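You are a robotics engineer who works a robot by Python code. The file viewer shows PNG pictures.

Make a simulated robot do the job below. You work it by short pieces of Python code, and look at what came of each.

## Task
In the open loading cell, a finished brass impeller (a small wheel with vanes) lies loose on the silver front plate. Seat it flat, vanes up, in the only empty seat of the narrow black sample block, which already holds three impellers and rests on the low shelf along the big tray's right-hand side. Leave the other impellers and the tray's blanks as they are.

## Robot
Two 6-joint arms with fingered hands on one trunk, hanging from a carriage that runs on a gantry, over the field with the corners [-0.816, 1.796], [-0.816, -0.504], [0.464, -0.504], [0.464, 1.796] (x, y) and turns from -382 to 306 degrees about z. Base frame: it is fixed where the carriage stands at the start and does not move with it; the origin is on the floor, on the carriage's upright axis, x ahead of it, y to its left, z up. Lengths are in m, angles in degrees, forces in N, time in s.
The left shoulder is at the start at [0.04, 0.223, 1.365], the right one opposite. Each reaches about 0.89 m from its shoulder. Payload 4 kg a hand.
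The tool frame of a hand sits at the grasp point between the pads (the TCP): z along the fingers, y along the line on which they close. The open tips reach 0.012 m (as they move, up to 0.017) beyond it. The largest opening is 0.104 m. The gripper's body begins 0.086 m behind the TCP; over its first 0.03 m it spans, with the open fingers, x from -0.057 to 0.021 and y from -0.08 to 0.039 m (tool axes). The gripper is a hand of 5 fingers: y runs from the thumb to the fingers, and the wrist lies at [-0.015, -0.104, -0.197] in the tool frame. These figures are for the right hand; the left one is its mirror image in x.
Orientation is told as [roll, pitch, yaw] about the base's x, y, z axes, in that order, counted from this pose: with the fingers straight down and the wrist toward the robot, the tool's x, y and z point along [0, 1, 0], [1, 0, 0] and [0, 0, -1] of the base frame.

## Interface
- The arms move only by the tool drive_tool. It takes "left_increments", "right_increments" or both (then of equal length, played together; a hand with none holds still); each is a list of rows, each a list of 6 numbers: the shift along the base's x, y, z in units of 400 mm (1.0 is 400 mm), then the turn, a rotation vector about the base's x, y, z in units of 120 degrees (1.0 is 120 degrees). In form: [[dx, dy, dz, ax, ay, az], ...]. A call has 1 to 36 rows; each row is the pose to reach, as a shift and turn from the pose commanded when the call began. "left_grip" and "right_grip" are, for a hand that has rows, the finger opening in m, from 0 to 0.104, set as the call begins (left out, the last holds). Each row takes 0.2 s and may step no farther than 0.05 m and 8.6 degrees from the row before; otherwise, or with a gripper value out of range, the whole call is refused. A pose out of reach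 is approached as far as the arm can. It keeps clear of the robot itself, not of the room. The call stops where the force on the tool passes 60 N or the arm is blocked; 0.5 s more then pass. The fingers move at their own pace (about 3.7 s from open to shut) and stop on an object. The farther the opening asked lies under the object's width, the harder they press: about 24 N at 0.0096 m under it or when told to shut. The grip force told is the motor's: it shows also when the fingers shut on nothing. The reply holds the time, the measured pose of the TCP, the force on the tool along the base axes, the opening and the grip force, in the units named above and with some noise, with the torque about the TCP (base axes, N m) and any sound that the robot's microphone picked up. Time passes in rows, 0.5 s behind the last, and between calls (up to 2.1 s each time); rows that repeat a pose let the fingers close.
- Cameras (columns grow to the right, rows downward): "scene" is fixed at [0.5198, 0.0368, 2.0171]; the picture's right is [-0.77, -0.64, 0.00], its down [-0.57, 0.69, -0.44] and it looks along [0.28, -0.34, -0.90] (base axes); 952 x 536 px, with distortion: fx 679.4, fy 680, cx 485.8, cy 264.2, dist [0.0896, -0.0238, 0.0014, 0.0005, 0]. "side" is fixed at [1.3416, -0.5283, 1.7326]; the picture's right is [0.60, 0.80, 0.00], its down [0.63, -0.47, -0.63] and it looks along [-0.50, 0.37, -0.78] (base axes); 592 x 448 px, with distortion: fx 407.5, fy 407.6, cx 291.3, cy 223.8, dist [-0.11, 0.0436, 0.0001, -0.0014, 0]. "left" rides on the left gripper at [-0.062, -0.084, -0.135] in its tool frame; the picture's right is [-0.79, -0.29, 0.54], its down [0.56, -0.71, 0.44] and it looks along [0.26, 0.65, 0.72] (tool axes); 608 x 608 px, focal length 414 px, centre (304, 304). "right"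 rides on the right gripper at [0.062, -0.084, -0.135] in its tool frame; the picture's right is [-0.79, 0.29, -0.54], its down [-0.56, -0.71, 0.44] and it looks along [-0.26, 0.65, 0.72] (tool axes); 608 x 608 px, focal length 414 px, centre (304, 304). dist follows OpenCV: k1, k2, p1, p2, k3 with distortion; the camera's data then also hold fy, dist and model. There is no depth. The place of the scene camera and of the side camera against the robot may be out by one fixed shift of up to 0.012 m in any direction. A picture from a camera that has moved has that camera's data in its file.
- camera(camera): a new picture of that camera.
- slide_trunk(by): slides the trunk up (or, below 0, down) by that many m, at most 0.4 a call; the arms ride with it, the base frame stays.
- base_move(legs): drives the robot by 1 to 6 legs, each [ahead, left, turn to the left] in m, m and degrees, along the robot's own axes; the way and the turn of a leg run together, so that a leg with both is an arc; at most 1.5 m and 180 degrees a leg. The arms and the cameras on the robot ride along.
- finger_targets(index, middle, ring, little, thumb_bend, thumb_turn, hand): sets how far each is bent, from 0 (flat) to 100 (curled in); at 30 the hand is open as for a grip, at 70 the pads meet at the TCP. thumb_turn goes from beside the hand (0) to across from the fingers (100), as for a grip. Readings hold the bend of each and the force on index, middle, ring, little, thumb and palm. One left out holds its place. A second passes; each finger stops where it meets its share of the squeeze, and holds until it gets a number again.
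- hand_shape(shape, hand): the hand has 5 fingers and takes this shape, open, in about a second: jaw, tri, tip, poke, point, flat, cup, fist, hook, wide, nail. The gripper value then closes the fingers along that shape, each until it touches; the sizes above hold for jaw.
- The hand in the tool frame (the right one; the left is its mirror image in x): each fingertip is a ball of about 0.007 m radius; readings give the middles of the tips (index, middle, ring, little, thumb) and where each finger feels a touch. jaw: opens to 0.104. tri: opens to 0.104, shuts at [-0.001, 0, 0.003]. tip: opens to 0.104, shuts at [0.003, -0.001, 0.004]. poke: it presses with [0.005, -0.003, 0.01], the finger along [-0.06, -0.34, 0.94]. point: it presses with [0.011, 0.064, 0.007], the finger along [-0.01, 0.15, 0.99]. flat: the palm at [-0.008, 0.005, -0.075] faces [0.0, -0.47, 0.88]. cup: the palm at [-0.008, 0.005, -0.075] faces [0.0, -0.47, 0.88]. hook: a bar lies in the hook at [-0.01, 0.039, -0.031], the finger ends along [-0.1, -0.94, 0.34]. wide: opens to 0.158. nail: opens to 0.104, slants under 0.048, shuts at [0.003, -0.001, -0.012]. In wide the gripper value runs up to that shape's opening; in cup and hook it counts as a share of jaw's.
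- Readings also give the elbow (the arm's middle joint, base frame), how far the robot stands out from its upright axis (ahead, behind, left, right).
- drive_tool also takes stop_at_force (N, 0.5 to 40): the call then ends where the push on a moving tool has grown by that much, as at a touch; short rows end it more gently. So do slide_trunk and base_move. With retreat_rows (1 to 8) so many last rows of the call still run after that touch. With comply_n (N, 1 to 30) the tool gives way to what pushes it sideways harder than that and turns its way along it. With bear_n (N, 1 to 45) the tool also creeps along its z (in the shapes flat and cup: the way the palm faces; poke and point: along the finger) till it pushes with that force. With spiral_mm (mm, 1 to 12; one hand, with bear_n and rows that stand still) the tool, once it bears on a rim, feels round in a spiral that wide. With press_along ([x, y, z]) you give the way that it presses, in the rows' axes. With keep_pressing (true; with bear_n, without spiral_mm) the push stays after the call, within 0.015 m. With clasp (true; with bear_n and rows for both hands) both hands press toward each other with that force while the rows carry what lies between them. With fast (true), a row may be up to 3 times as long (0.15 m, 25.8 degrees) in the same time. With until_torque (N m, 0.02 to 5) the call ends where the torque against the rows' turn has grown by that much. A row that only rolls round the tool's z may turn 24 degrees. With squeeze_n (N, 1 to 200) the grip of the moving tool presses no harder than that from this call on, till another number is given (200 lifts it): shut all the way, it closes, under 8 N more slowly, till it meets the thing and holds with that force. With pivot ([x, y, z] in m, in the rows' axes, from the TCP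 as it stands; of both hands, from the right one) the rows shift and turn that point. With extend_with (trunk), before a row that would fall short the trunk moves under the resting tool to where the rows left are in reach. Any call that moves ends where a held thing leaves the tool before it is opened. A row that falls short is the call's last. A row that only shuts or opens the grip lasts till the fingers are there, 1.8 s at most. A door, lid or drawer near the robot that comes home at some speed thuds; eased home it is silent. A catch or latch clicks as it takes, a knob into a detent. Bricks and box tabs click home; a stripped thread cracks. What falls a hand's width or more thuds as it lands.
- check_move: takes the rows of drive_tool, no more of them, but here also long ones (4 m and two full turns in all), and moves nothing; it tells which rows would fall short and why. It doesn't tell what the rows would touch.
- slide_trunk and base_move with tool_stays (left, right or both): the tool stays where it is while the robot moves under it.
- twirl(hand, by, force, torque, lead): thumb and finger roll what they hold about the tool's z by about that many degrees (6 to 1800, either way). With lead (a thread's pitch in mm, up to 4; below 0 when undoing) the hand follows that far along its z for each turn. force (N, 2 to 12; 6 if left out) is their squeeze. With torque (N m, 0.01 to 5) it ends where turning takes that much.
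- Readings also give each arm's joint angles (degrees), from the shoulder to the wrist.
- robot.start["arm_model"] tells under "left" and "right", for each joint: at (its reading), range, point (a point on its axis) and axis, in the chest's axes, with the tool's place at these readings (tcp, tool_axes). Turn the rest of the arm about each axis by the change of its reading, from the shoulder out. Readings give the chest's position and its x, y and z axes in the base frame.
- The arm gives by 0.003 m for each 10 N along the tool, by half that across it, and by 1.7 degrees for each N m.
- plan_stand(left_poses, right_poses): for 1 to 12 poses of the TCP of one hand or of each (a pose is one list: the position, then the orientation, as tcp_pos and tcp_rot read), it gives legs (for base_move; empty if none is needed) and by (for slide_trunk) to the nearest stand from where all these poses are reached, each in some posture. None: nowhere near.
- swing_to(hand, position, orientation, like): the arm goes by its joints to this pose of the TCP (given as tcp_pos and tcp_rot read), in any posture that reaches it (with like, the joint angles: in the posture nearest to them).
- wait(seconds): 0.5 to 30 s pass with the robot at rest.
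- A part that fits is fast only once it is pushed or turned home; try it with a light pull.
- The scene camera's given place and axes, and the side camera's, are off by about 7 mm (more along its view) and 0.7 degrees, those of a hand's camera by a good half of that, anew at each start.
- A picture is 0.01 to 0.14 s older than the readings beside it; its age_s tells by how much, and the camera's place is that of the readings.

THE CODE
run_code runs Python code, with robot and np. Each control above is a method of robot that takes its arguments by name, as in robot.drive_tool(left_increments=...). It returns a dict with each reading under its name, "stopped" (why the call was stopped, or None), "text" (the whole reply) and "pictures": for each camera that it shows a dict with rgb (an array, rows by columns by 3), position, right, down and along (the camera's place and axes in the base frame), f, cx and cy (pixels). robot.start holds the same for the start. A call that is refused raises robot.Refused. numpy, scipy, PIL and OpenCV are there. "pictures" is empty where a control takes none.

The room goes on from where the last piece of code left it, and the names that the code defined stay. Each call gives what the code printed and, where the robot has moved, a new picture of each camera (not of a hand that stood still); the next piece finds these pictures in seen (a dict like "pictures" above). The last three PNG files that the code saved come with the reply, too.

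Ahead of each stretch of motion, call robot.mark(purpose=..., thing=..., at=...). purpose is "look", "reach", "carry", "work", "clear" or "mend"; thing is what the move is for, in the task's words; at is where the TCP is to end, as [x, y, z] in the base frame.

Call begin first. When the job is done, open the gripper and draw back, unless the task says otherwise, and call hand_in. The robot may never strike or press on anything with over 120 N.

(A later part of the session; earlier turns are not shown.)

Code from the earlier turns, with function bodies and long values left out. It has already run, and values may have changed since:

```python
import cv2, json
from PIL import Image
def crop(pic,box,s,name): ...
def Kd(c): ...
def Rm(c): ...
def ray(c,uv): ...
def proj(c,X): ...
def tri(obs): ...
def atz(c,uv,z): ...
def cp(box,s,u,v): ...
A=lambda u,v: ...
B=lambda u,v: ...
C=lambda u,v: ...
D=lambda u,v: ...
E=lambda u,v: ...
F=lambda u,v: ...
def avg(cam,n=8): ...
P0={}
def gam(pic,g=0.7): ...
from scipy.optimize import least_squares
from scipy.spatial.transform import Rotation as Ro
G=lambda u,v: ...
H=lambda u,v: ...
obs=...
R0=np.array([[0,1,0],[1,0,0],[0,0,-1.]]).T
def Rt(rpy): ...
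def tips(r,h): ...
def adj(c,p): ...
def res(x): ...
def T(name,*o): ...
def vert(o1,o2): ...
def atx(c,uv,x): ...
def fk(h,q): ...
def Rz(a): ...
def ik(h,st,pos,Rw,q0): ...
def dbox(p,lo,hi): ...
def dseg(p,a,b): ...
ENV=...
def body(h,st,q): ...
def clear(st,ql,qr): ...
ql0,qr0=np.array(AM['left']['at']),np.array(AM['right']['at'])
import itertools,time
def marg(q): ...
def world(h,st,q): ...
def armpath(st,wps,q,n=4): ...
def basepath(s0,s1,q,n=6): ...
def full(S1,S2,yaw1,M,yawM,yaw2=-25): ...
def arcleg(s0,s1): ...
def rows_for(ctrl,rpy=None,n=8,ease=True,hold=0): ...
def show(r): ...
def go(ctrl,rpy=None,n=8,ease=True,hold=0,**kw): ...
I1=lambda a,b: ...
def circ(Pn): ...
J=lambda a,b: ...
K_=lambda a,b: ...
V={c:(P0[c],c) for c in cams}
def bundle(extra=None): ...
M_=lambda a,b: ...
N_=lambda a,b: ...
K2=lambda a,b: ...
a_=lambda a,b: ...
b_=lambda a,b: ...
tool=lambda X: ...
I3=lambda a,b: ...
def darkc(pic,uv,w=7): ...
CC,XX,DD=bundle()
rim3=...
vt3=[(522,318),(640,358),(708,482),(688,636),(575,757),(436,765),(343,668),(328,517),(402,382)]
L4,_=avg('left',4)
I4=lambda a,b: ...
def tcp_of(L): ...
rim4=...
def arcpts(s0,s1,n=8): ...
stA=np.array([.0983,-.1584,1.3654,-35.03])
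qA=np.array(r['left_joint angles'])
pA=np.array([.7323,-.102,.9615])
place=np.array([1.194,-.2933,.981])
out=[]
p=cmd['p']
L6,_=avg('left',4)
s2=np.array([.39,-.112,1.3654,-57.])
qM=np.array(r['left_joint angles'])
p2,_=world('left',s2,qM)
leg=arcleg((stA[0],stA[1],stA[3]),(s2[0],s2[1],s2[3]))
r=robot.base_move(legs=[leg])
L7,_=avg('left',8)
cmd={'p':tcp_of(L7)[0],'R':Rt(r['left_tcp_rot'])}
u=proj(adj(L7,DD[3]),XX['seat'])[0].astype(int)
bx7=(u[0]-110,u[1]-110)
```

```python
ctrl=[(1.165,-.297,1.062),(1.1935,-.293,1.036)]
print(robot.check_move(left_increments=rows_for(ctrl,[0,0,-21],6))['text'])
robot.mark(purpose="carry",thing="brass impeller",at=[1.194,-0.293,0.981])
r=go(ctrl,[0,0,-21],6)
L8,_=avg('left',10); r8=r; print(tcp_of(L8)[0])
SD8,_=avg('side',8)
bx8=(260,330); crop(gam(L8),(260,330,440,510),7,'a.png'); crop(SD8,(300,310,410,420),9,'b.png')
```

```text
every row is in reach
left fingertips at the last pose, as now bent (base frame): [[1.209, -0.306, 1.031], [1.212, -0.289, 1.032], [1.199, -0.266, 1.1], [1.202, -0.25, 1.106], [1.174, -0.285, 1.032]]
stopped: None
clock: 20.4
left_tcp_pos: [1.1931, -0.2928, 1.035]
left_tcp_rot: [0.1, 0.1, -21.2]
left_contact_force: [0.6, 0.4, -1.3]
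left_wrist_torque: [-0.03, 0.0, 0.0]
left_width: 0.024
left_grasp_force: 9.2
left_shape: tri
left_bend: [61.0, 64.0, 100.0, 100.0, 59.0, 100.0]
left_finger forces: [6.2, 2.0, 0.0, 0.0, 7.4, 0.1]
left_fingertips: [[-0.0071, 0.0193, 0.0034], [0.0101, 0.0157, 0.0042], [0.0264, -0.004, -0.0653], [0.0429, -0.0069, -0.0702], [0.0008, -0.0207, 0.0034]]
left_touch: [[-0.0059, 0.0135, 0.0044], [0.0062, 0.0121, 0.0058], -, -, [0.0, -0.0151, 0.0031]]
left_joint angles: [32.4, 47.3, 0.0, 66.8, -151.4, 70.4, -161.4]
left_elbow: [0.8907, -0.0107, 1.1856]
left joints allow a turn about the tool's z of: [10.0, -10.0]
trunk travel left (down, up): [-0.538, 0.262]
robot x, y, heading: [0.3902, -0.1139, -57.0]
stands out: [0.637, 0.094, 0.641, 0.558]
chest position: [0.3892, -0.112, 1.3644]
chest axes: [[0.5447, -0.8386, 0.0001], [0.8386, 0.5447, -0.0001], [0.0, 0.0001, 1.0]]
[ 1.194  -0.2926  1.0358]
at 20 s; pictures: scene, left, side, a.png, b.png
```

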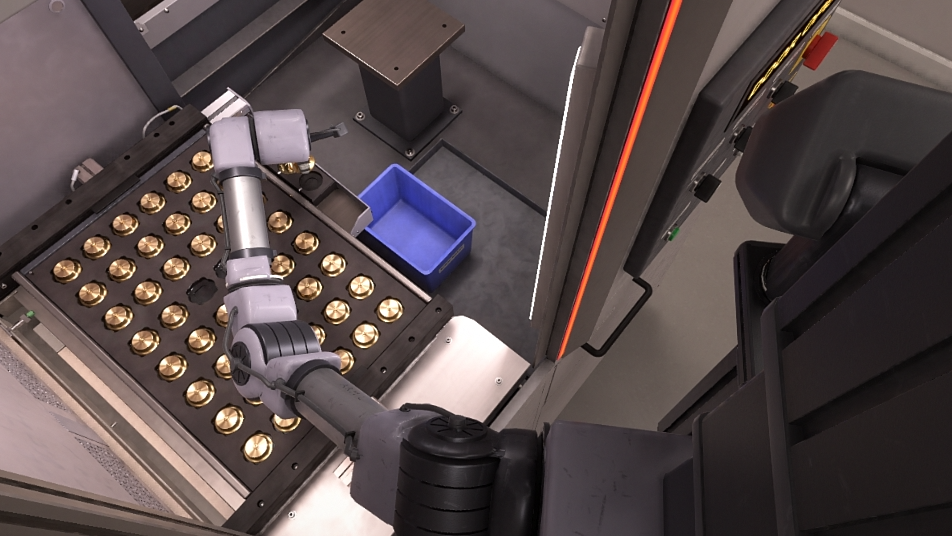

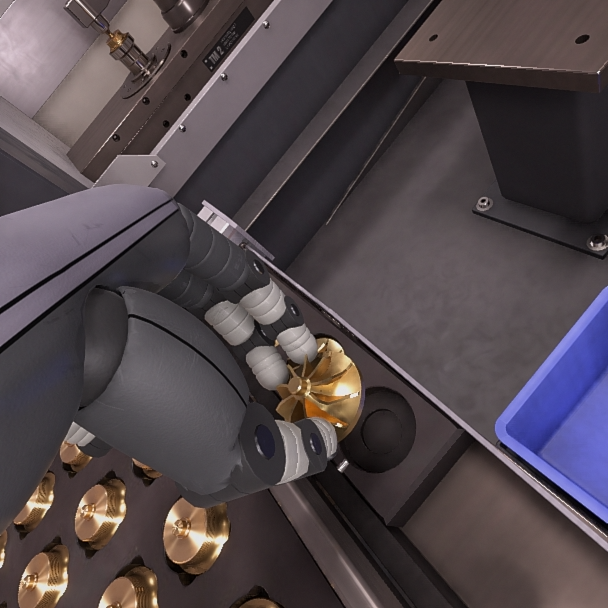

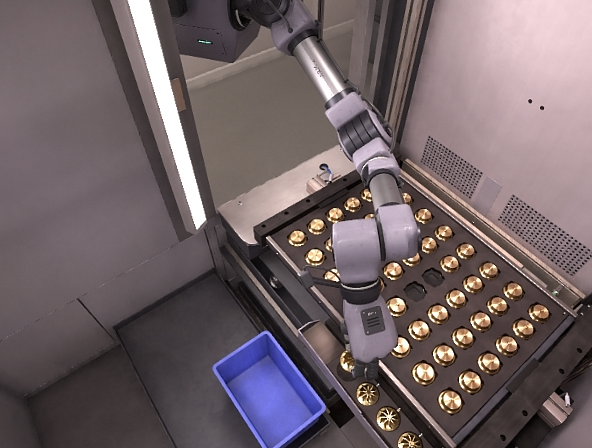

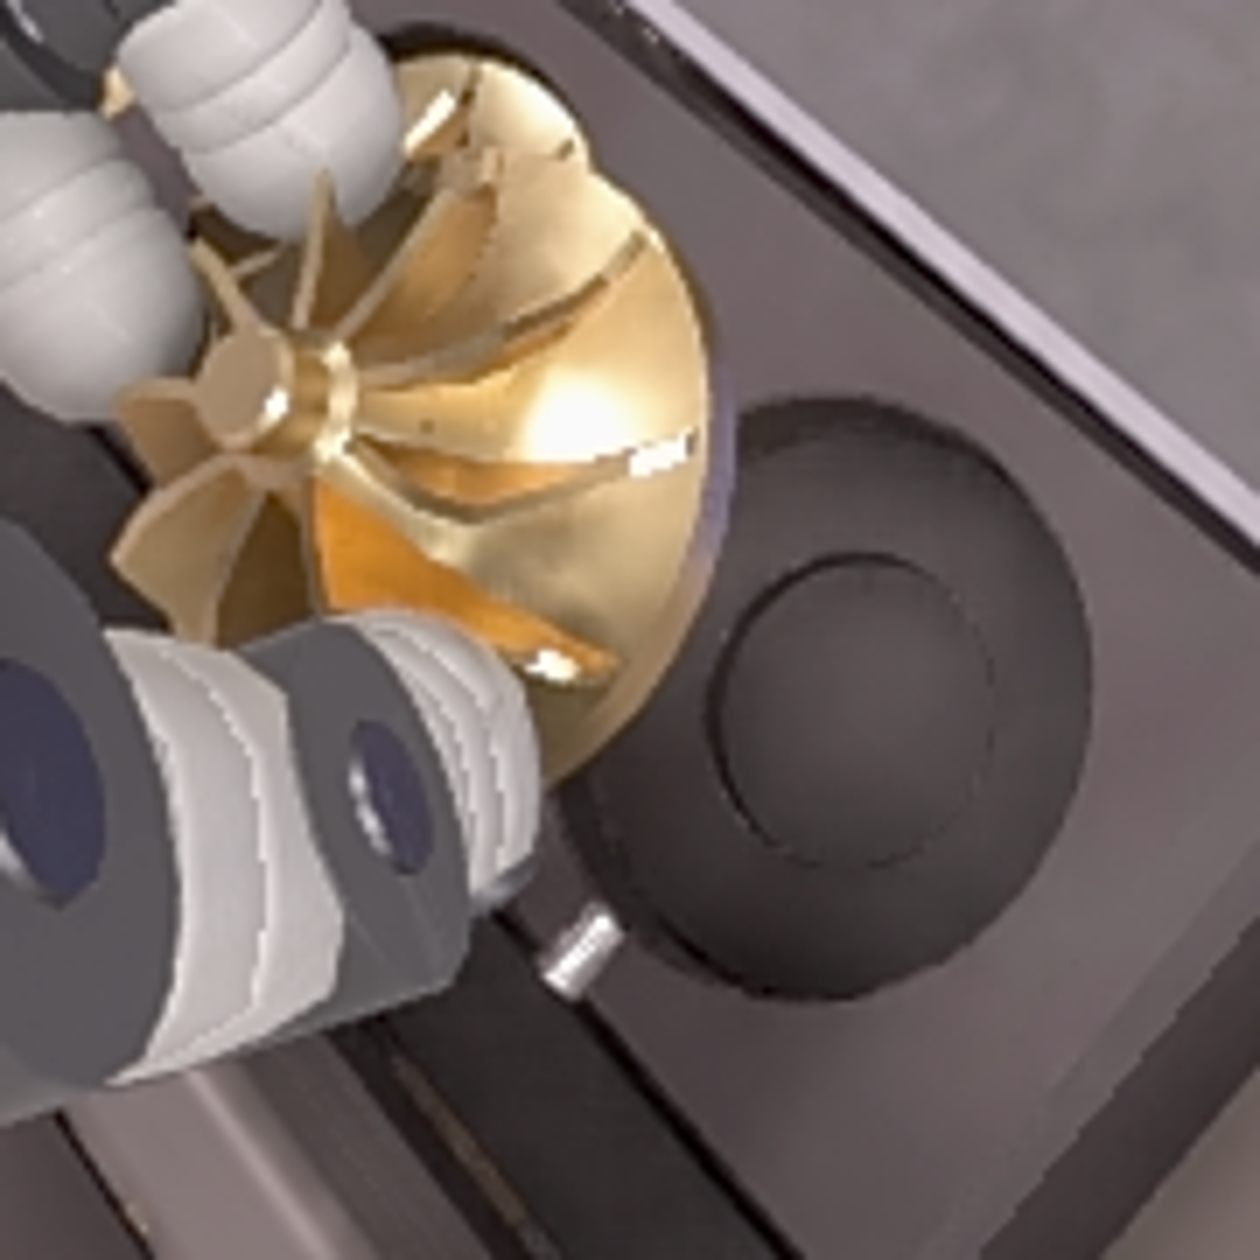

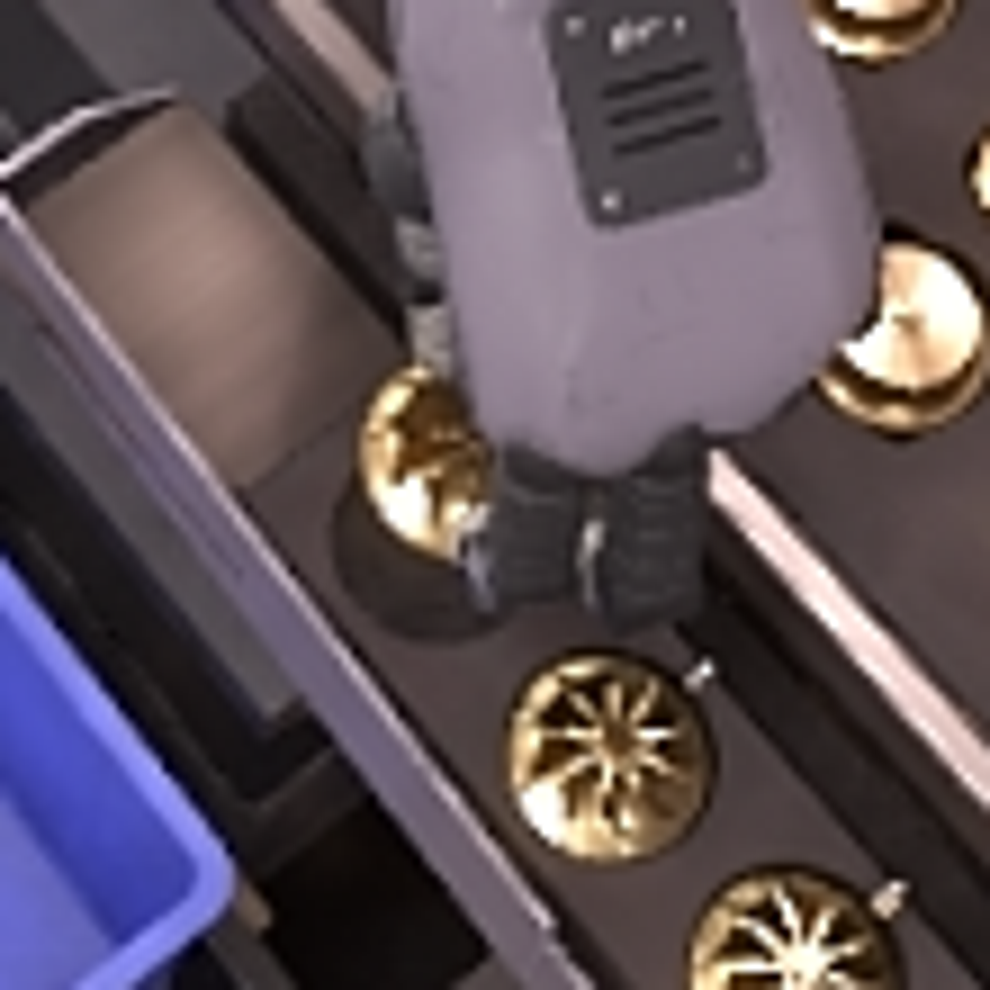

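```python
from scipy.ndimage import map_coordinates, gaussian_filter1d
I8=lambda a,b:cp(bx8,7,a,b)
def edgefit(pic,cam,c,z,R,angs,w=.002,sign=1,ch=None):
    g=pic['rgb'].astype(float).mean(2) if ch is None else pic['rgb'].astype(float)@ch; o=[]
    for a in np.radians(angs):
        rr=np.linspace(R-w,R+w,61); X=np.c_[c[0]+rr*np.cos(a),c[1]+rr*np.sin(a),np.full(61,z)]
        uv=proj(cam,X); v=map_coordinates(g,[uv[:,1],uv[:,0]],order=1); d=gaussian_filter1d(v,4,order=1)*sign
        o.append(uv[np.argmax(d)])
    return np.array(o)
c8=adj(L8,DD[3]); zs=XX['seat'][2]
sp=[I8(*p) for p in [(760,408),(830,396),(920,412),(1000,468),(1065,565),(1093,680),(1075,790),(1020,895),(930,975),(820,1002),(720,985),(570,815)]]
cc,e=circ([atz(c8,p,zs) for p in sp]); print(cc,e)
sp=edgefit(L8,c8,cc,zs,cc[2],np.arange(115,320,5.)); cc,e=circ([atz(c8,p,zs) for p in sp]); print(cc,e)
V['L8']=(L8,'left'); V['L7']=(L7,'left'); V['L6']=(L6,'left')
obs['seat']['L8']=tuple(proj(c8,[cc[0],cc[1],zs])[0]); obs['mark4']['L8']=I8(584,955)
obs['shelfcorner']['L7']=I4(797,832)
obs['h1']['L6']=darkc(L6,(546,207),14);obs['h2']['L6']=darkc(L6,(449,300),14);obs['screw2']['L6']=darkc(L6,(587,314),5)
obs['h1'].pop('L6');obs['h2'].pop('L6');obs['h1']['L6']=(546,207.5);obs['h2']['L6']=(449,300);obs['h4']['L6']=(204.7,533.5)
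CC,XX,DD=bundle()
for k in ['imp top','screw2','pc','seat','mark4','shelfcorner','h1','h2','h4']:
    print(k,XX[k],{c:np.round(proj(CC[c],XX[k])[0]-uv,1) for c,uv in obs[k].items()})
c8=CC['L8']; zs=XX['seat'][2]; print('seat',circ([atz(c8,p,zs) for p in sp]))
inner=[I8(*p) for p in [(860,551),(930,575),(985,650),(992,730),(950,820),(860,870),(780,855),(720,780),(705,700),(740,610),(800,562)]]
for dz in (.004,.005,.006,.007): print('inner',dz,circ([atz(c8,p,zs-dz) for p in inner]))
# held impeller: model from picture L4/L3 (on the plate), pose from L8
zp=XX['pc'][2]; c3=CC['L3']
cr3,_=circ([atz(c3,I3(*p),zp+.002) for p in rim3]); print('on plate',cr3)
def height_on_axis(cam,uv,c):
    o,v=ray(cam,uv); t=((c[:2]-o[:2])@v[:2])/(v[:2]@v[:2]); return o+v*t
print('nose',height_on_axis(c3,I3(472,517),cr3)-[cr3[0],cr3[1],zp])
rim8=[I8(*p) for p in [(600,178),(645,220),(680,285),(703,360),(707,430),(700,510),(680,585),(650,650),(610,705),(560,757)]]
bot8=[I8(*p) for p in [(712,320),(730,385),(735,450),(726,530),(703,605),(668,675),(625,730),(570,778)]]
vt8=[I8(*p) for p in [(323,172),(440,205),(500,342),(470,520),(320,612),(115,560),(118,403),(196,240)]]
p8=tcp_of(L8)[0]
for dz in (.009,.010,.011,.012,.013,.014): print(dz,circ([atz(c8,p,p8[2]-dz) for p in rim8]),circ([atz(c8,p,p8[2]-dz-.002) for p in bot8])[0],atz(c8,I8(238,386),p8[2]-dz+.0165))
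```

```text
[ 1.1911 -0.2937  0.0215] 0.00020564146329171305
[ 1.1913 -0.2937  0.0217] 0.00010788664178102343
cost 34.95463394350159
[[ 0.0106 -0.0052 -0.0063  0.0008 -0.0013  0.0001]
 [-0.0031 -0.0055 -0.0019  0.0029  0.0078 -0.0034]
 [ 0.0002 -0.0022  0.0049  0.0021 -0.0005  0.0045]
 [ 0.0022 -0.0009 -0.0021 -0.0033  0.0026 -0.0001]]
sd left [0.0015 0.0015 0.0016 0.0019 0.0017 0.0016] sd pt [0.0015 0.0014 0.002 ]
imp top [ 0.7492 -0.1954  0.9673] {'scene': array([-0.5, -0.2]), 'right': array([ 0. , -0.4]), 'L1': array([0.4, 0. ])}
screw2 [ 0.803  -0.2268  0.9557] {'scene': array([ 0.1, -0.1]), 'right': array([0.5, 0.1]), 'L1': array([ 0.2, -0.4]), 'L3': array([-0.1,  0.2]), 'L6': array([-0.1,  0.4])}
pc [ 0.6725 -0.2818  0.9498] {'L1': array([-0.,  0.]), 'scene': array([-0.,  0.]), 'side': array([-0.2, -0. ])}
seat [ 1.1908 -0.295   0.9733] {'scene': array([ 0.1, -0.1]), 'side': array([-0.1, -0. ]), 'L8': array([-0.1,  0. ])}
mark4 [ 1.1908 -0.2696  0.9733] {'scene': array([0. , 0.2]), 'side': array([-0.1, -0.2]), 'right': array([-0., -0.]), 'L1': array([-0. ,  0.1]), 'L2': array([-0.2, -0. ]), 'L8': array([ 0.1, -0.2])}
shelfcorner [ 1.0702 -0.3214  0.9745] {'scene': array([ 0.1, -0.1]), 'side': array([-0.1,  0.2]), 'right': array([-0.1,  0.1]), 'L1': array([-0.2, -0.1]), 'L2': array([0.1, 0. ]), 'L7': array([-0. ,  0.1])}
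h1 [ 0.8331 -0.242   1.0092] {'scene': array([ 0.1, -0.2]), 'side': array([-0.1,  0.1]), 'right': array([-0.1,  0.1]), 'L2': array([-0.3,  0.5]), 'L3': array([ 0.2, -0.1]), 'L6': array([ 0.1, -0.3])}
h2 [ 0.833  -0.1779  1.0092] {'scene': array([0.2, 0.1]), 'side': array([0.3, 0.1]), 'right': array([0. , 0.3]), 'L3': array([-0.2, -0.2]), 'L6': array([-0. ,  0.1])}
h4 [0.8331 0.004  1.0093] {'scene': array([0.1, 0.1]), 'side': array([-0.2,  0.1]), 'L6': array([-0.1, -0. ])}
seat (array([ 1.1907, -0.2951,  0.0216]), np.float64(0.00010761220324817766))
inner 0.004 (array([ 1.1892, -0.2955,  0.0115]), np.float64(8.523698598989903e-05))
inner 0.005 (array([ 1.1896, -0.2953,  0.0115]), np.float64(8.56569781248658e-05))
inner 0.006 (array([ 1.1901, -0.2952,  0.0116]), np.float64(8.607697025983655e-05))
inner 0.007 (array([ 1.1906, -0.2951,  0.0116]), np.float64(8.649696239478215e-05))
on plate [ 0.7305 -0.1032  0.0203]
nose [-0.0001  0.0003  0.0188]
0.009 (array([ 1.1943, -0.2937,  0.0221]), np.float64(7.480287517535843e-05)) [ 1.1925 -0.2946  0.0209] [ 1.1936 -0.2942  1.0433]
0.01 (array([ 1.195 , -0.2935,  0.0222]), np.float64(7.531703993710363e-05)) [ 1.1932 -0.2944  0.021 ] [ 1.1944 -0.294   1.0423]
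0.011 (array([ 1.1957, -0.2933,  0.0224]), np.float64(7.583120469879638e-05)) [ 1.1939 -0.2942  0.0211] [ 1.1952 -0.2938  1.0413]
0.012 (array([ 1.1964, -0.2932,  0.0225]), np.float64(7.634536946055114e-05)) [ 1.1945 -0.2941  0.0213] [ 1.196  -0.2936  1.0403]
0.013 (array([ 1.1971, -0.293 ,  0.0227]), np.float64(7.685953422223893e-05)) [ 1.1952 -0.2939  0.0214] [ 1.1967 -0.2934  1.0393]
0.014 (array([ 1.1978, -0.2928,  0.0228]), np.float64(7.73736989839678e-05)) [ 1.1959 -0.2937  0.0216] [ 1.1975 -0.2932  1.0383]
at 20 s; pictures: none, as the robot has not moved
```

```python
c4=adj(L4,DD[3])
base3=np.r_[cr3[:2],zp]
# model (on the plate, level)
best=min(((np.linalg.norm(circ([atz(c3,I3(*p),z) for p in vt3])[0][:2]-cr3[:2]),z) for z in np.arange(zp+.01,zp+.018,.0002)))
zv=best[1]; print('vane h',zv-zp,best[0])
vm=np.array([atz(c3,I3(*p),zv)-base3 for p in vt3]); nm=np.array([0,0,.0188])
nm=atz(c3,I3(472,517),zp+.0188)-base3
def fitpose(cam,x0,vts,nose,rimt,rimb):
    a=np.radians(np.arange(0,360,.5)); ring=np.c_[np.cos(a),np.sin(a),0*a]*cr3[2]
    def f(x):
        R=Ro.from_rotvec([x[3],x[4],0]).as_matrix()@Rz(np.degrees(x[5])); W=lambda X:proj(cam,np.atleast_2d(X)@R.T+x[:3]); r_=[]
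        for i,uv in vts.items(): r_+=list((W(vm[i])[0]-uv)*.6)
        r_+=list((W(nm)[0]-nose)*1.5)
        for pts_,h in ((rimt,.002),(rimb,0)):
            U=W(ring+[0,0,h]).astype(np.float32)
            r_+=[cv2.pointPolygonTest(U,(float(p[0]),float(p[1])),True) for p in pts_]
        return np.array(r_)
    s=least_squares(lambda d:f(x0+(d-1)*[.01,.01,.01,.3,.3,.3]),np.ones(6),diff_step=1e-3); return x0+(s.x-1)*[.01,.01,.01,.3,.3,.3],np.sqrt(np.mean(s.fun**2))
x3,e=fitpose(c3,np.r_[base3,0,0,0],{i:I3(*p) for i,p in enumerate(vt3)},I3(472,517),[I3(*p) for p in rim3],[I3(*p) for p in [(880,490),(896,570),(888,650),(862,730),(820,795),(760,853)]]); print(x3[:3]-base3,np.degrees(x3[3:]),e)
x8,e=fitpose(c8,np.r_[p8-[0,0,.012],0,0,-.07],{0:vt8[0],3:vt8[3],6:vt8[5],7:vt8[6],8:vt8[7]},I8(238,386),rim8,bot8); print(x8[:3],x8[:3]-p8,np.degrees(x8[3:]),e)
x4,e=fitpose(c4,np.r_[base3,0,0,0],{0:I4(385,330),3:I4(503,583),4:I4(418,680),6:I4(232,610),7:I4(229,492),8:I4(289,380)},I4(333,487),[I4(*p) for p in rim4],[I4(*p) for p in [(672,470),(681,530),(674,595),(655,655),(622,715),(580,755)]]); print(x4[:3],x4[:3]-tcp_of(L4)[0],np.degrees(x4[3:]),e)
print(Ro.from_matrix(tcp_of(L8)[1]@R0.T).as_euler('xyz',degrees=True))
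# cross-check in the side camera
S8=lambda a,b:cp((300,310),9,a,b)
Pn=np.array([atz(CC['side'],S8(*p),x8[2]+.001)[:2] for p in [(412,368),(378,395),(360,445),(368,495),(398,535),(440,556)]])
print(least_squares(lambda c:np.linalg.norm(Pn-c,axis=1)-.0205,x8[:2]).x)
```

```text
vane h 0.01379999999999959 0.0004649535997104176
[-0.0006 -0.0002  0.0008] [-0.3894 -0.0244 -0.0874] 0.4010531906809689
[ 1.1899 -0.2956  1.0271] [-0.0041 -0.003  -0.0087] [-2.1869  5.2608 -6.258 ] 0.5464306416302285
[ 0.7288 -0.1035  0.9518] [-0.0034 -0.0022 -0.0102] [ 0.2641  0.7407 -0.2903] 0.6332400250423913
[ -0.0248   0.1202 -21.3041]
[ 1.1922 -0.2965]
at 20 s; pictures: none, as the robot has not moved
```

```python
def overlay(pic,cam,x,name,box=(265,340,375,455),s=10):
    im=np.array(Image.fromarray(gam(pic,.8)['rgb']).crop(box).resize(((box[2]-box[0])*s,(box[3]-box[1])*s),Image.BICUBIC))
    R=Ro.from_rotvec([x[3],x[4],0]).as_matrix()@Rz(np.degrees(x[5])); a=np.radians(np.arange(0,360,8)); ring=np.c_[np.cos(a),np.sin(a),0*a]
    for X,col in ((ring*cr3[2],(255,0,0)),(ring*cr3[2]+[0,0,.002],(0,255,0)),(vm,(0,0,255)),(ring[::3]*.003+nm,(0,0,255))):
        for p in (proj(cam,X@R.T+x[:3])-box[:2]+.5)*s: cv2.circle(im,tuple(int(v) for v in p),3,col,-1)
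    Image.fromarray(im).save(name)
overlay(L4,c4,np.r_[base3,0,0,0],'a.png'); overlay(L8,c8,x8,'b.png')
R8=tcp_of(L8)[1]; p4,R4=tcp_of(L4); xb=np.r_[p8+R8@R4.T@(base3-p4),0,0,np.radians(-4.4)]; print(xb)
overlay(L8,c8,xb,'c.png')
```

```text
[ 1.1922 -0.2943  1.0235  0.      0.     -0.0768]
at 20 s; pictures: a.png, b.png, c.png
```

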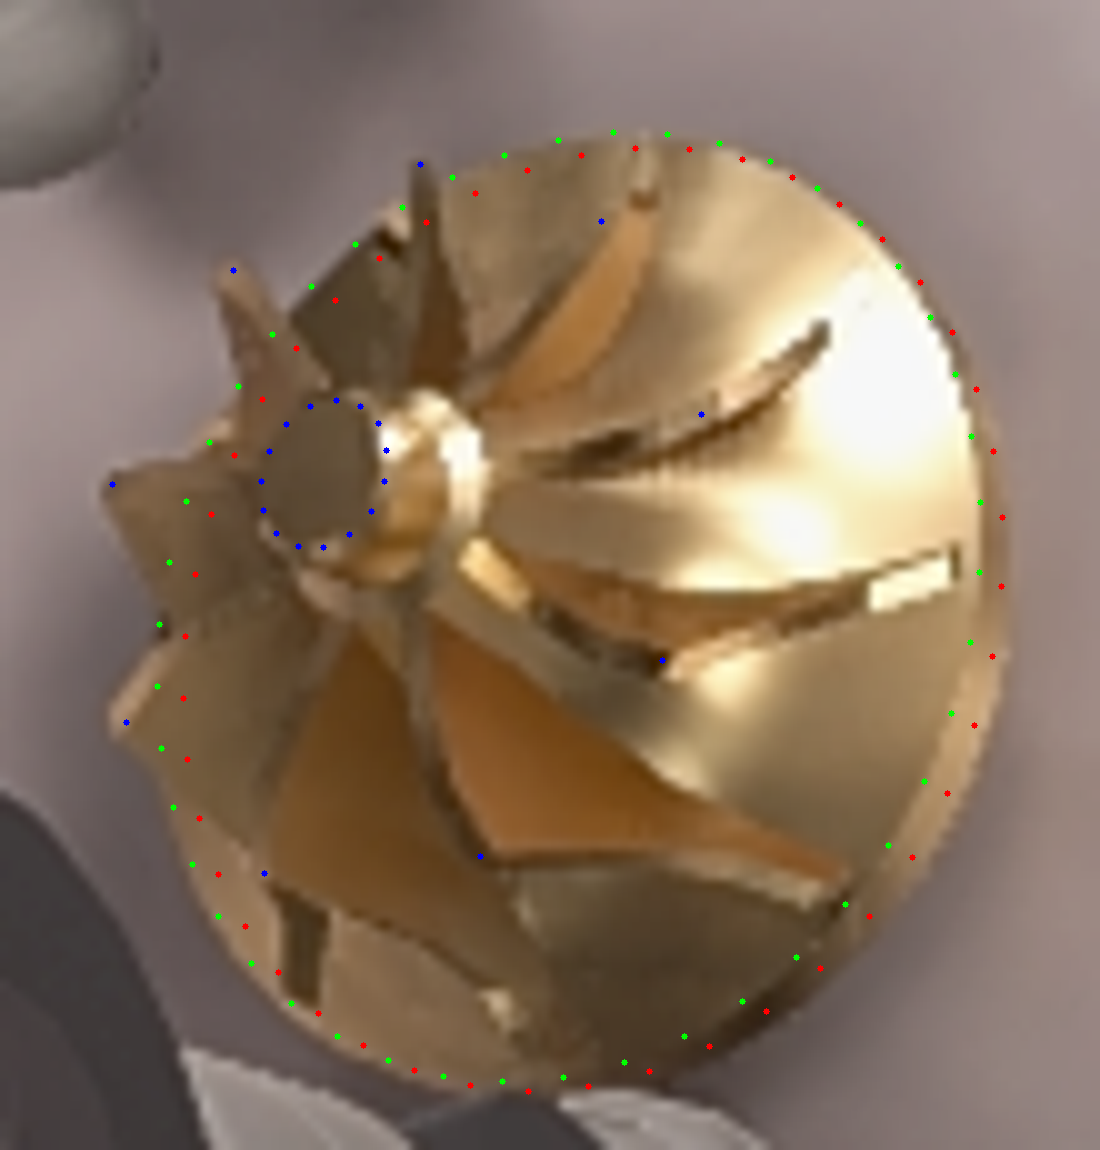

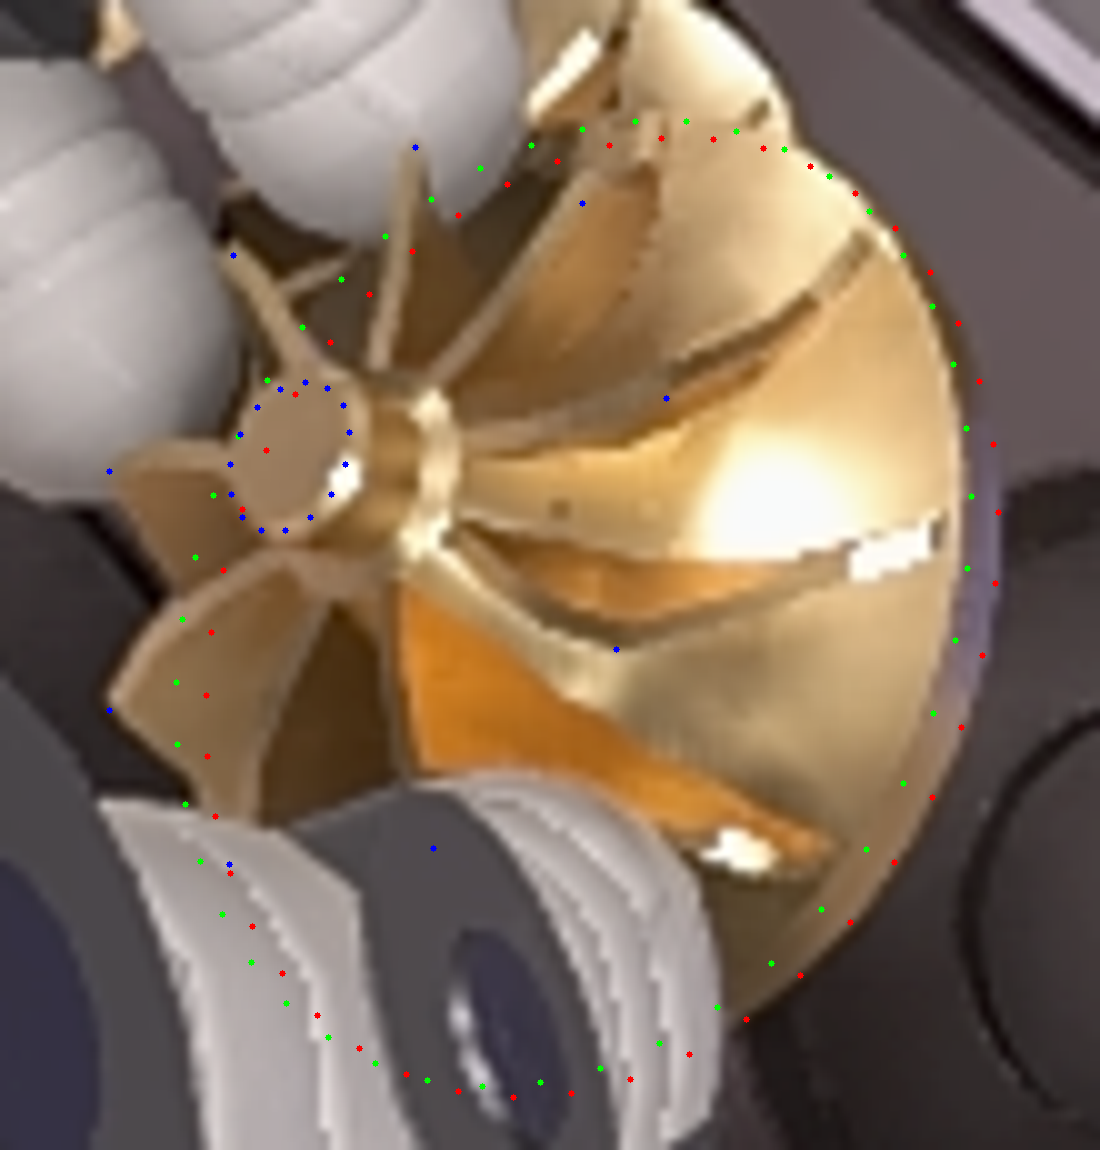

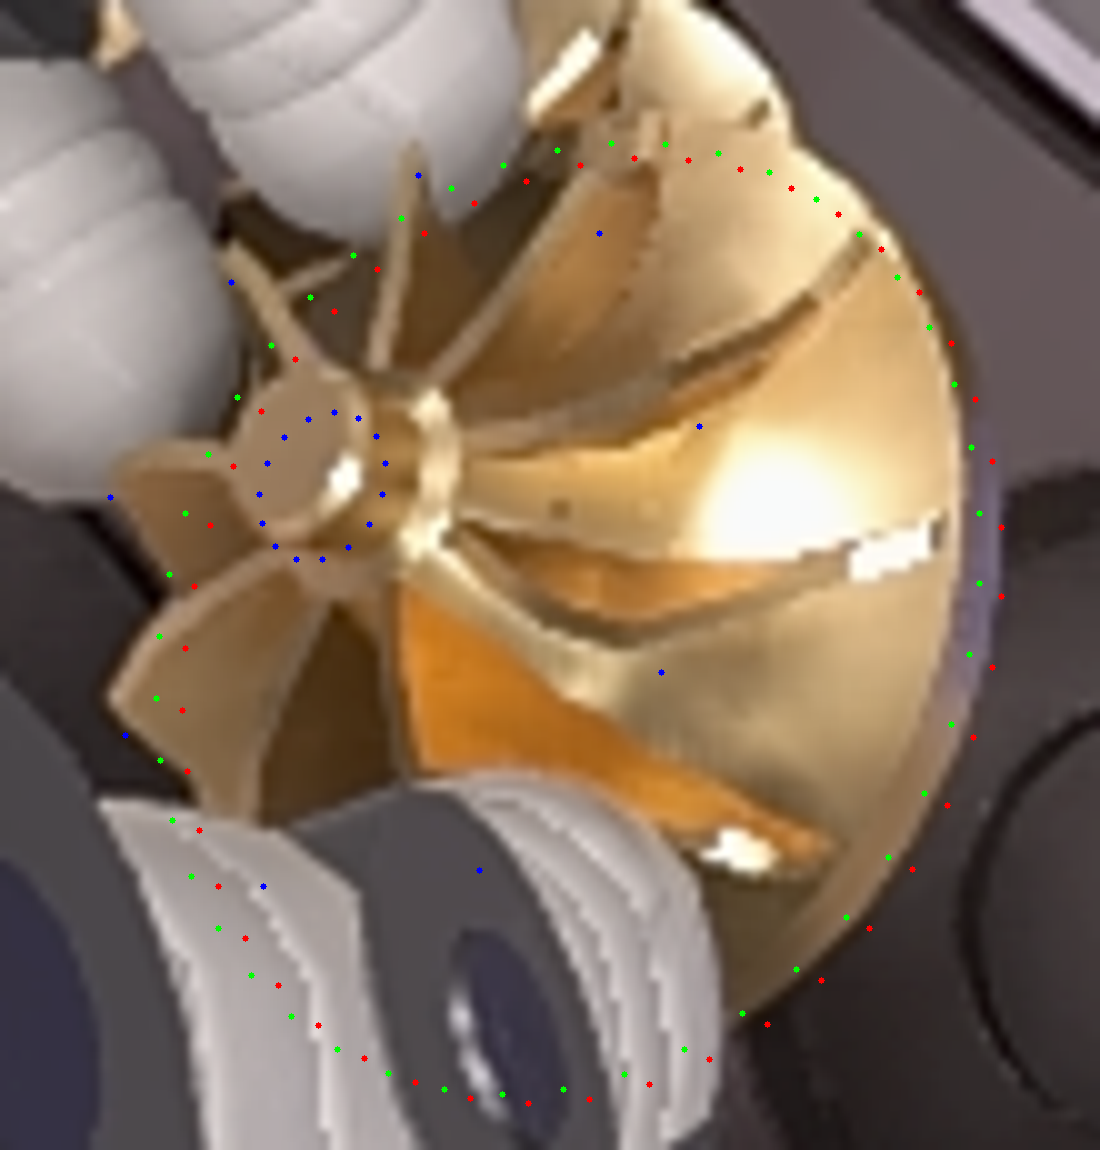

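```python
ctrl=[(1.1917,-.2931,1.015),(1.1917,-.2931,.9888)]
print(robot.check_move(left_increments=rows_for(ctrl,[2,-4,-21],5))['text'])
r=go(ctrl,[2,-4,-21],5)
L9,_=avg('left',10); r9=r; p9,R9=tcp_of(L9); print(p9)
SD9,_=avg('side',8); SC9,_=avg('scene',8)
crop(gam(L9),(260,330,400,470),9,'a.png'); crop(gam(SD9),(320,340,390,410),14,'b.png'); crop(gam(SC9),(275,145,345,215),14,'c.png')
```

```text
every row is in reach
left fingertips at the last pose, as now bent (base frame): [[1.207, -0.306, 0.985], [1.21, -0.289, 0.985], [1.192, -0.266, 1.053], [1.195, -0.25, 1.059], [1.172, -0.285, 0.983]]
stopped: None
clock: 21.8
left_tcp_pos: [1.1922, -0.2928, 0.9876]
left_tcp_rot: [1.7, -4.0, -21.0]
left_contact_force: [0.1, -0.1, -1.1]
left_wrist_torque: [0.0, 0.02, 0.03]
left_width: 0.024
left_grasp_force: 8.9
left_shape: tri
left_bend: [61.0, 64.0, 100.0, 100.0, 59.0, 100.0]
left_finger forces: [6.2, 1.9, 0.1, 0.0, 7.4, 0.1]
left_fingertips: [[-0.0071, 0.0193, 0.0034], [0.0101, 0.0157, 0.0042], [0.0264, -0.004, -0.0653], [0.0429, -0.0069, -0.0702], [0.0008, -0.0207, 0.0034]]
left_touch: [[-0.0054, 0.0133, 0.0038], [0.006, 0.0117, 0.0064], -, -, [-0.0001, -0.0159, 0.0022]]
left_joint angles: [27.2, 44.9, 0.0, 67.5, -156.6, 62.6, -157.9]
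left_elbow: [0.8749, -0.0081, 1.1606]
left joints allow a turn about the tool's z of: [10.0, 0.0]
trunk travel left (down, up): [-0.538, 0.262]
robot x, y, heading: [0.3902, -0.1139, -57.0]
stands out: [0.635, 0.094, 0.632, 0.558]
chest position: [0.3892, -0.1119, 1.3644]
chest axes: [[0.5447, -0.8386, 0.0], [0.8386, 0.5447, -0.0001], [0.0001, 0.0, 1.0]]
[ 1.1915 -0.2936  0.9869]
at 22 s; pictures: scene, left, side, a.png, b.png, c.png
```

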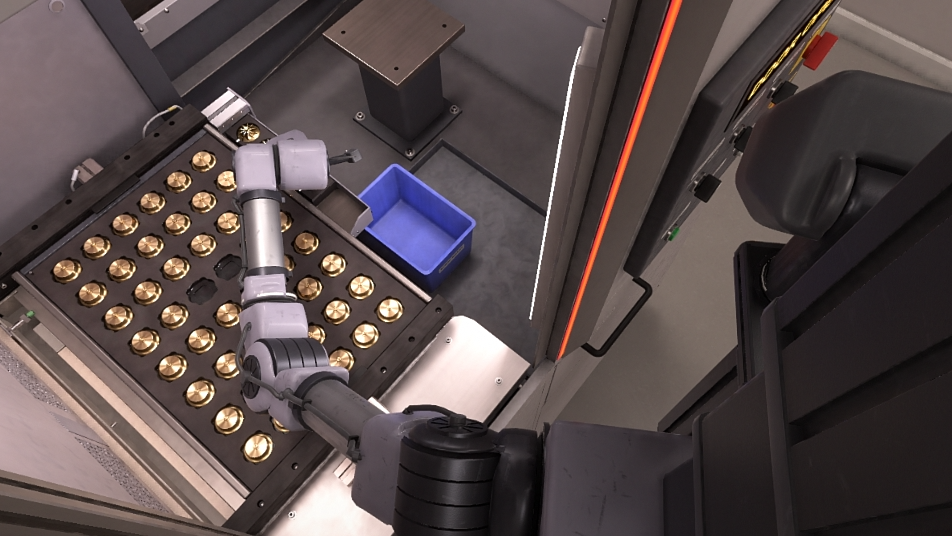

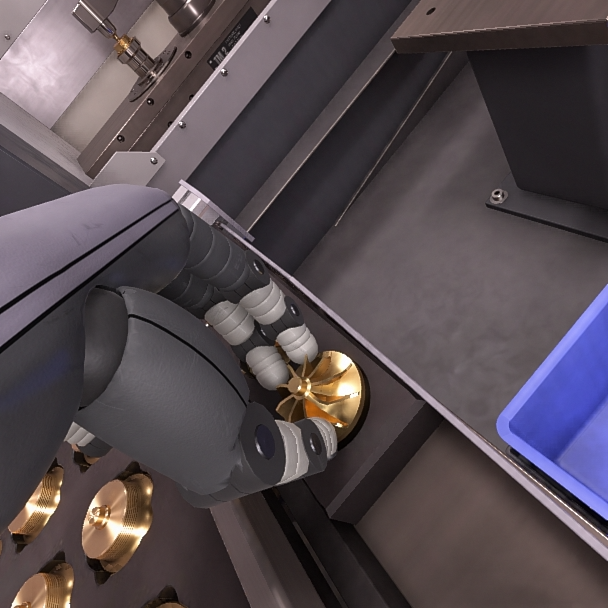

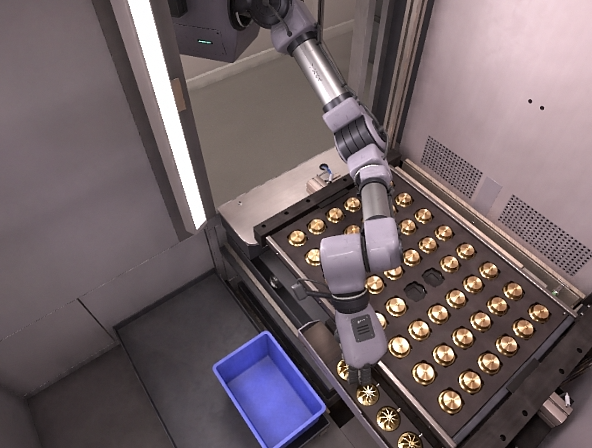

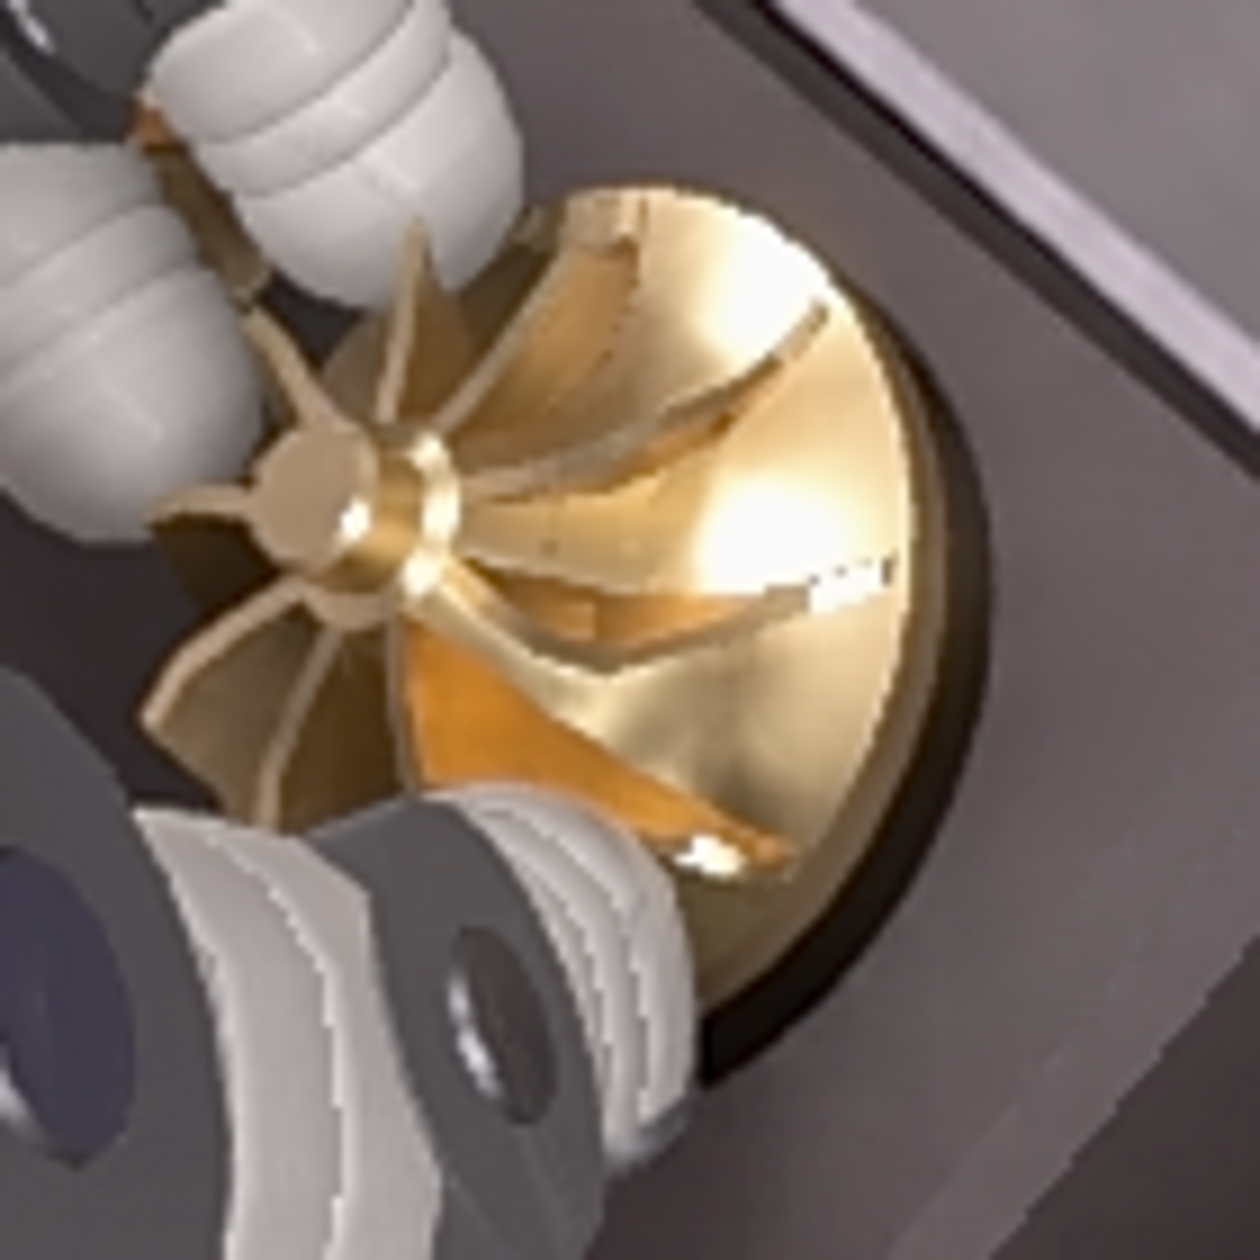

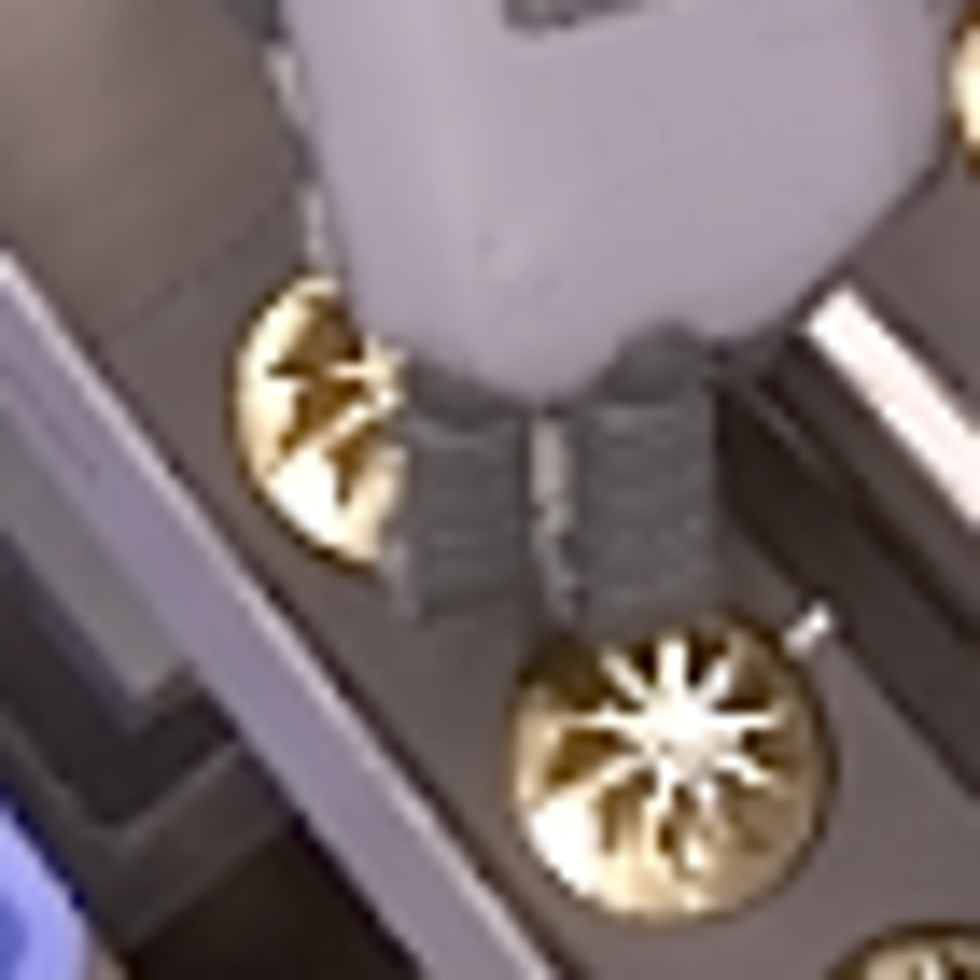

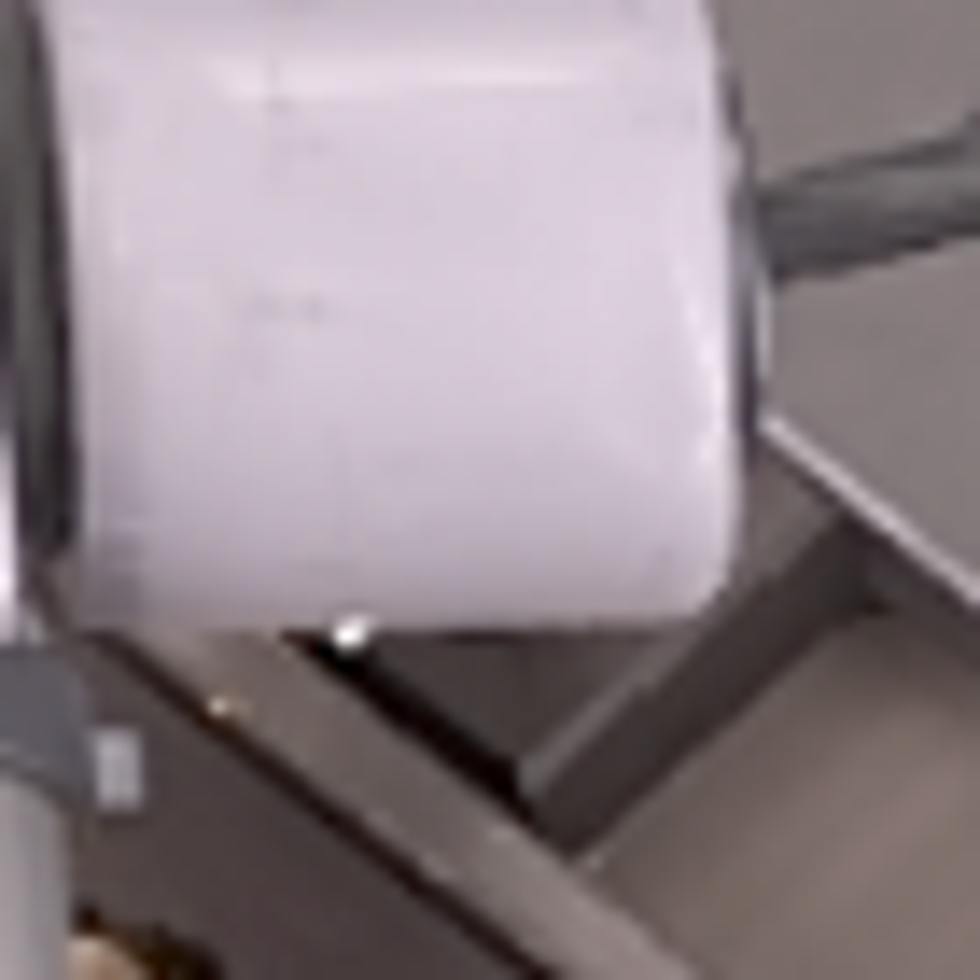

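```python
I9=lambda a,b:cp((260,330),9,a,b); S9=lambda a,b:cp((320,340),14,a,b)
c9=adj(L9,DD[3]); cd=CC['side']
def circR(Pn,R,c0): 
    Pn=np.array(Pn)[:,:2]; s=least_squares(lambda c:(np.linalg.norm(Pn-c,axis=1)-R)*1e3,np.array(c0)[:2]); return s.x,round(float(np.std(s.fun)),2)
seat=np.array([1.1907,-.2951])
e9=edgefit(L9,c9,seat,zs,.0216,np.arange(172,256,4.),w=.0015)
s9,e=circR([atz(c9,p,zs) for p in e9],.0216,seat); print('seat in L9',s9,e)
for h in (.001,.002,.003,.004):
    a1=circR([atz(c9,p,zs+h) for p in bot8],.0204,seat); a2=circR([atz(c9,p,zs+h+.0025) for p in rim8+[I9(640,187),I9(560,200),I9(720,205),I9(340,340)]],.0204,seat)
    print(h,a1[0]-s9,a1[1],a2[0]-s9,a2[1])
es=edgefit(P0['side'],cd,seat,zs,.0216,np.arange(0,360,10.),w=.004); ss,e=circ([atz(cd,p,zs) for p in es]); print('seat side',ss,e)
ei=edgefit(SD9,cd,seat,zs+.004,.0204,np.arange(200,340,7.),w=.004,sign=-1)
for h in (.002,.004,.006): print(h,circR([atz(cd,p,zs+h) for p in ei],.0204,seat)[0]-ss[:2])
```

```text
seat in L9 [ 1.1894 -0.2953] 0.05
0.001 [0.0006 0.0001] 0.05 [ 0.0013 -0.0006] 0.41
0.002 [-0. -0.] 0.05 [ 0.0005 -0.0006] 0.37
0.003 [-0.0007 -0.0002] 0.06 [-0.0002 -0.0007] 0.33
0.004 [-0.0013 -0.0003] 0.07 [-0.001  -0.0007] 0.31
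seat side [ 1.191  -0.2952  0.022 ] 0.00039718120402311305
0.002 [-0.0006 -0.0005]
0.004 [-0.0002 -0.001 ]
0.006 [ 0.0002 -0.0016]
at 22 s; pictures: none, as the robot has not moved
```

```python
p=cmd['p'].copy()
robot.mark(purpose="carry",thing="brass impeller",at=[1.192,-0.293,0.980])
rows=[[.0002/.4,.0006/.4,-d/.4,0,0,0] for d in (.001,.002,.003,.004,.005,.006,.007,.008,.009,.010,.011)]
r=robot.drive_tool(left_increments=rows,stop_at_force=2.5); show(r)
L10,_=avg('left',10); r10=r; p10,R10=tcp_of(L10); print(p10)
cmd={'p':p10.copy(),'R':R10}
SD10,_=avg('side',8)
crop(gam(L10),(260,330,400,470),9,'a.png'); crop(gam(SD10),(320,340,390,410),14,'b.png')
```

```text
stopped: stopped in row 10 (left hand): the force on the tool changed by as much as was asked; the commanded pose now lies on the row's line, as far along as the tool got
clock: 24.2
left_tcp_pos: [1.192, -0.2913, 0.9813]
left_tcp_rot: [1.7, -3.9, -21.0]
left_contact_force: [-0.7, -0.6, 1.1]
left_wrist_torque: [-0.01, 0.01, 0.0]
left_width: 0.0246
left_grasp_force: 8.5
left_shape: tri
left_bend: [61.0, 63.0, 100.0, 100.0, 59.0, 100.0]
left_finger forces: [6.4, 2.2, 0.0, 0.1, 9.2, 0.1]
left_fingertips: [[-0.0071, 0.0193, 0.0034], [0.0101, 0.0157, 0.0042], [0.0264, -0.004, -0.0653], [0.0429, -0.0069, -0.0702], [0.0003, -0.0212, 0.0022]]
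left_touch: [[-0.0049, 0.015, 0.004], [0.0061, 0.012, 0.0062], -, -, [-0.0008, -0.0164, 0.0028]]
left_joint angles: [27.0, 44.7, 0.0, 66.7, -156.6, 61.7, -158.1]
left_elbow: [0.8766, -0.0101, 1.1584]
left joints allow a turn about the tool's z of: [10.0, 0.0]
trunk travel left (down, up): [-0.538, 0.262]
robot x, y, heading: [0.3902, -0.1139, -57.0]
stands out: [0.635, 0.094, 0.634, 0.558]
chest position: [0.3893, -0.112, 1.3644]
chest axes: [[0.5447, -0.8387, 0.0001], [0.8387, 0.5447, 0.0], [-0.0001, 0.0001, 1.0]]
stopped in row 10 (left hand): the force on the tool changed by as much as was asked; the commanded pose now lies on the row's line, as far along as the tool got
[ 1.1921 -0.2926  0.9828]
at 24 s; pictures: scene, left, side, a.png, b.png
```

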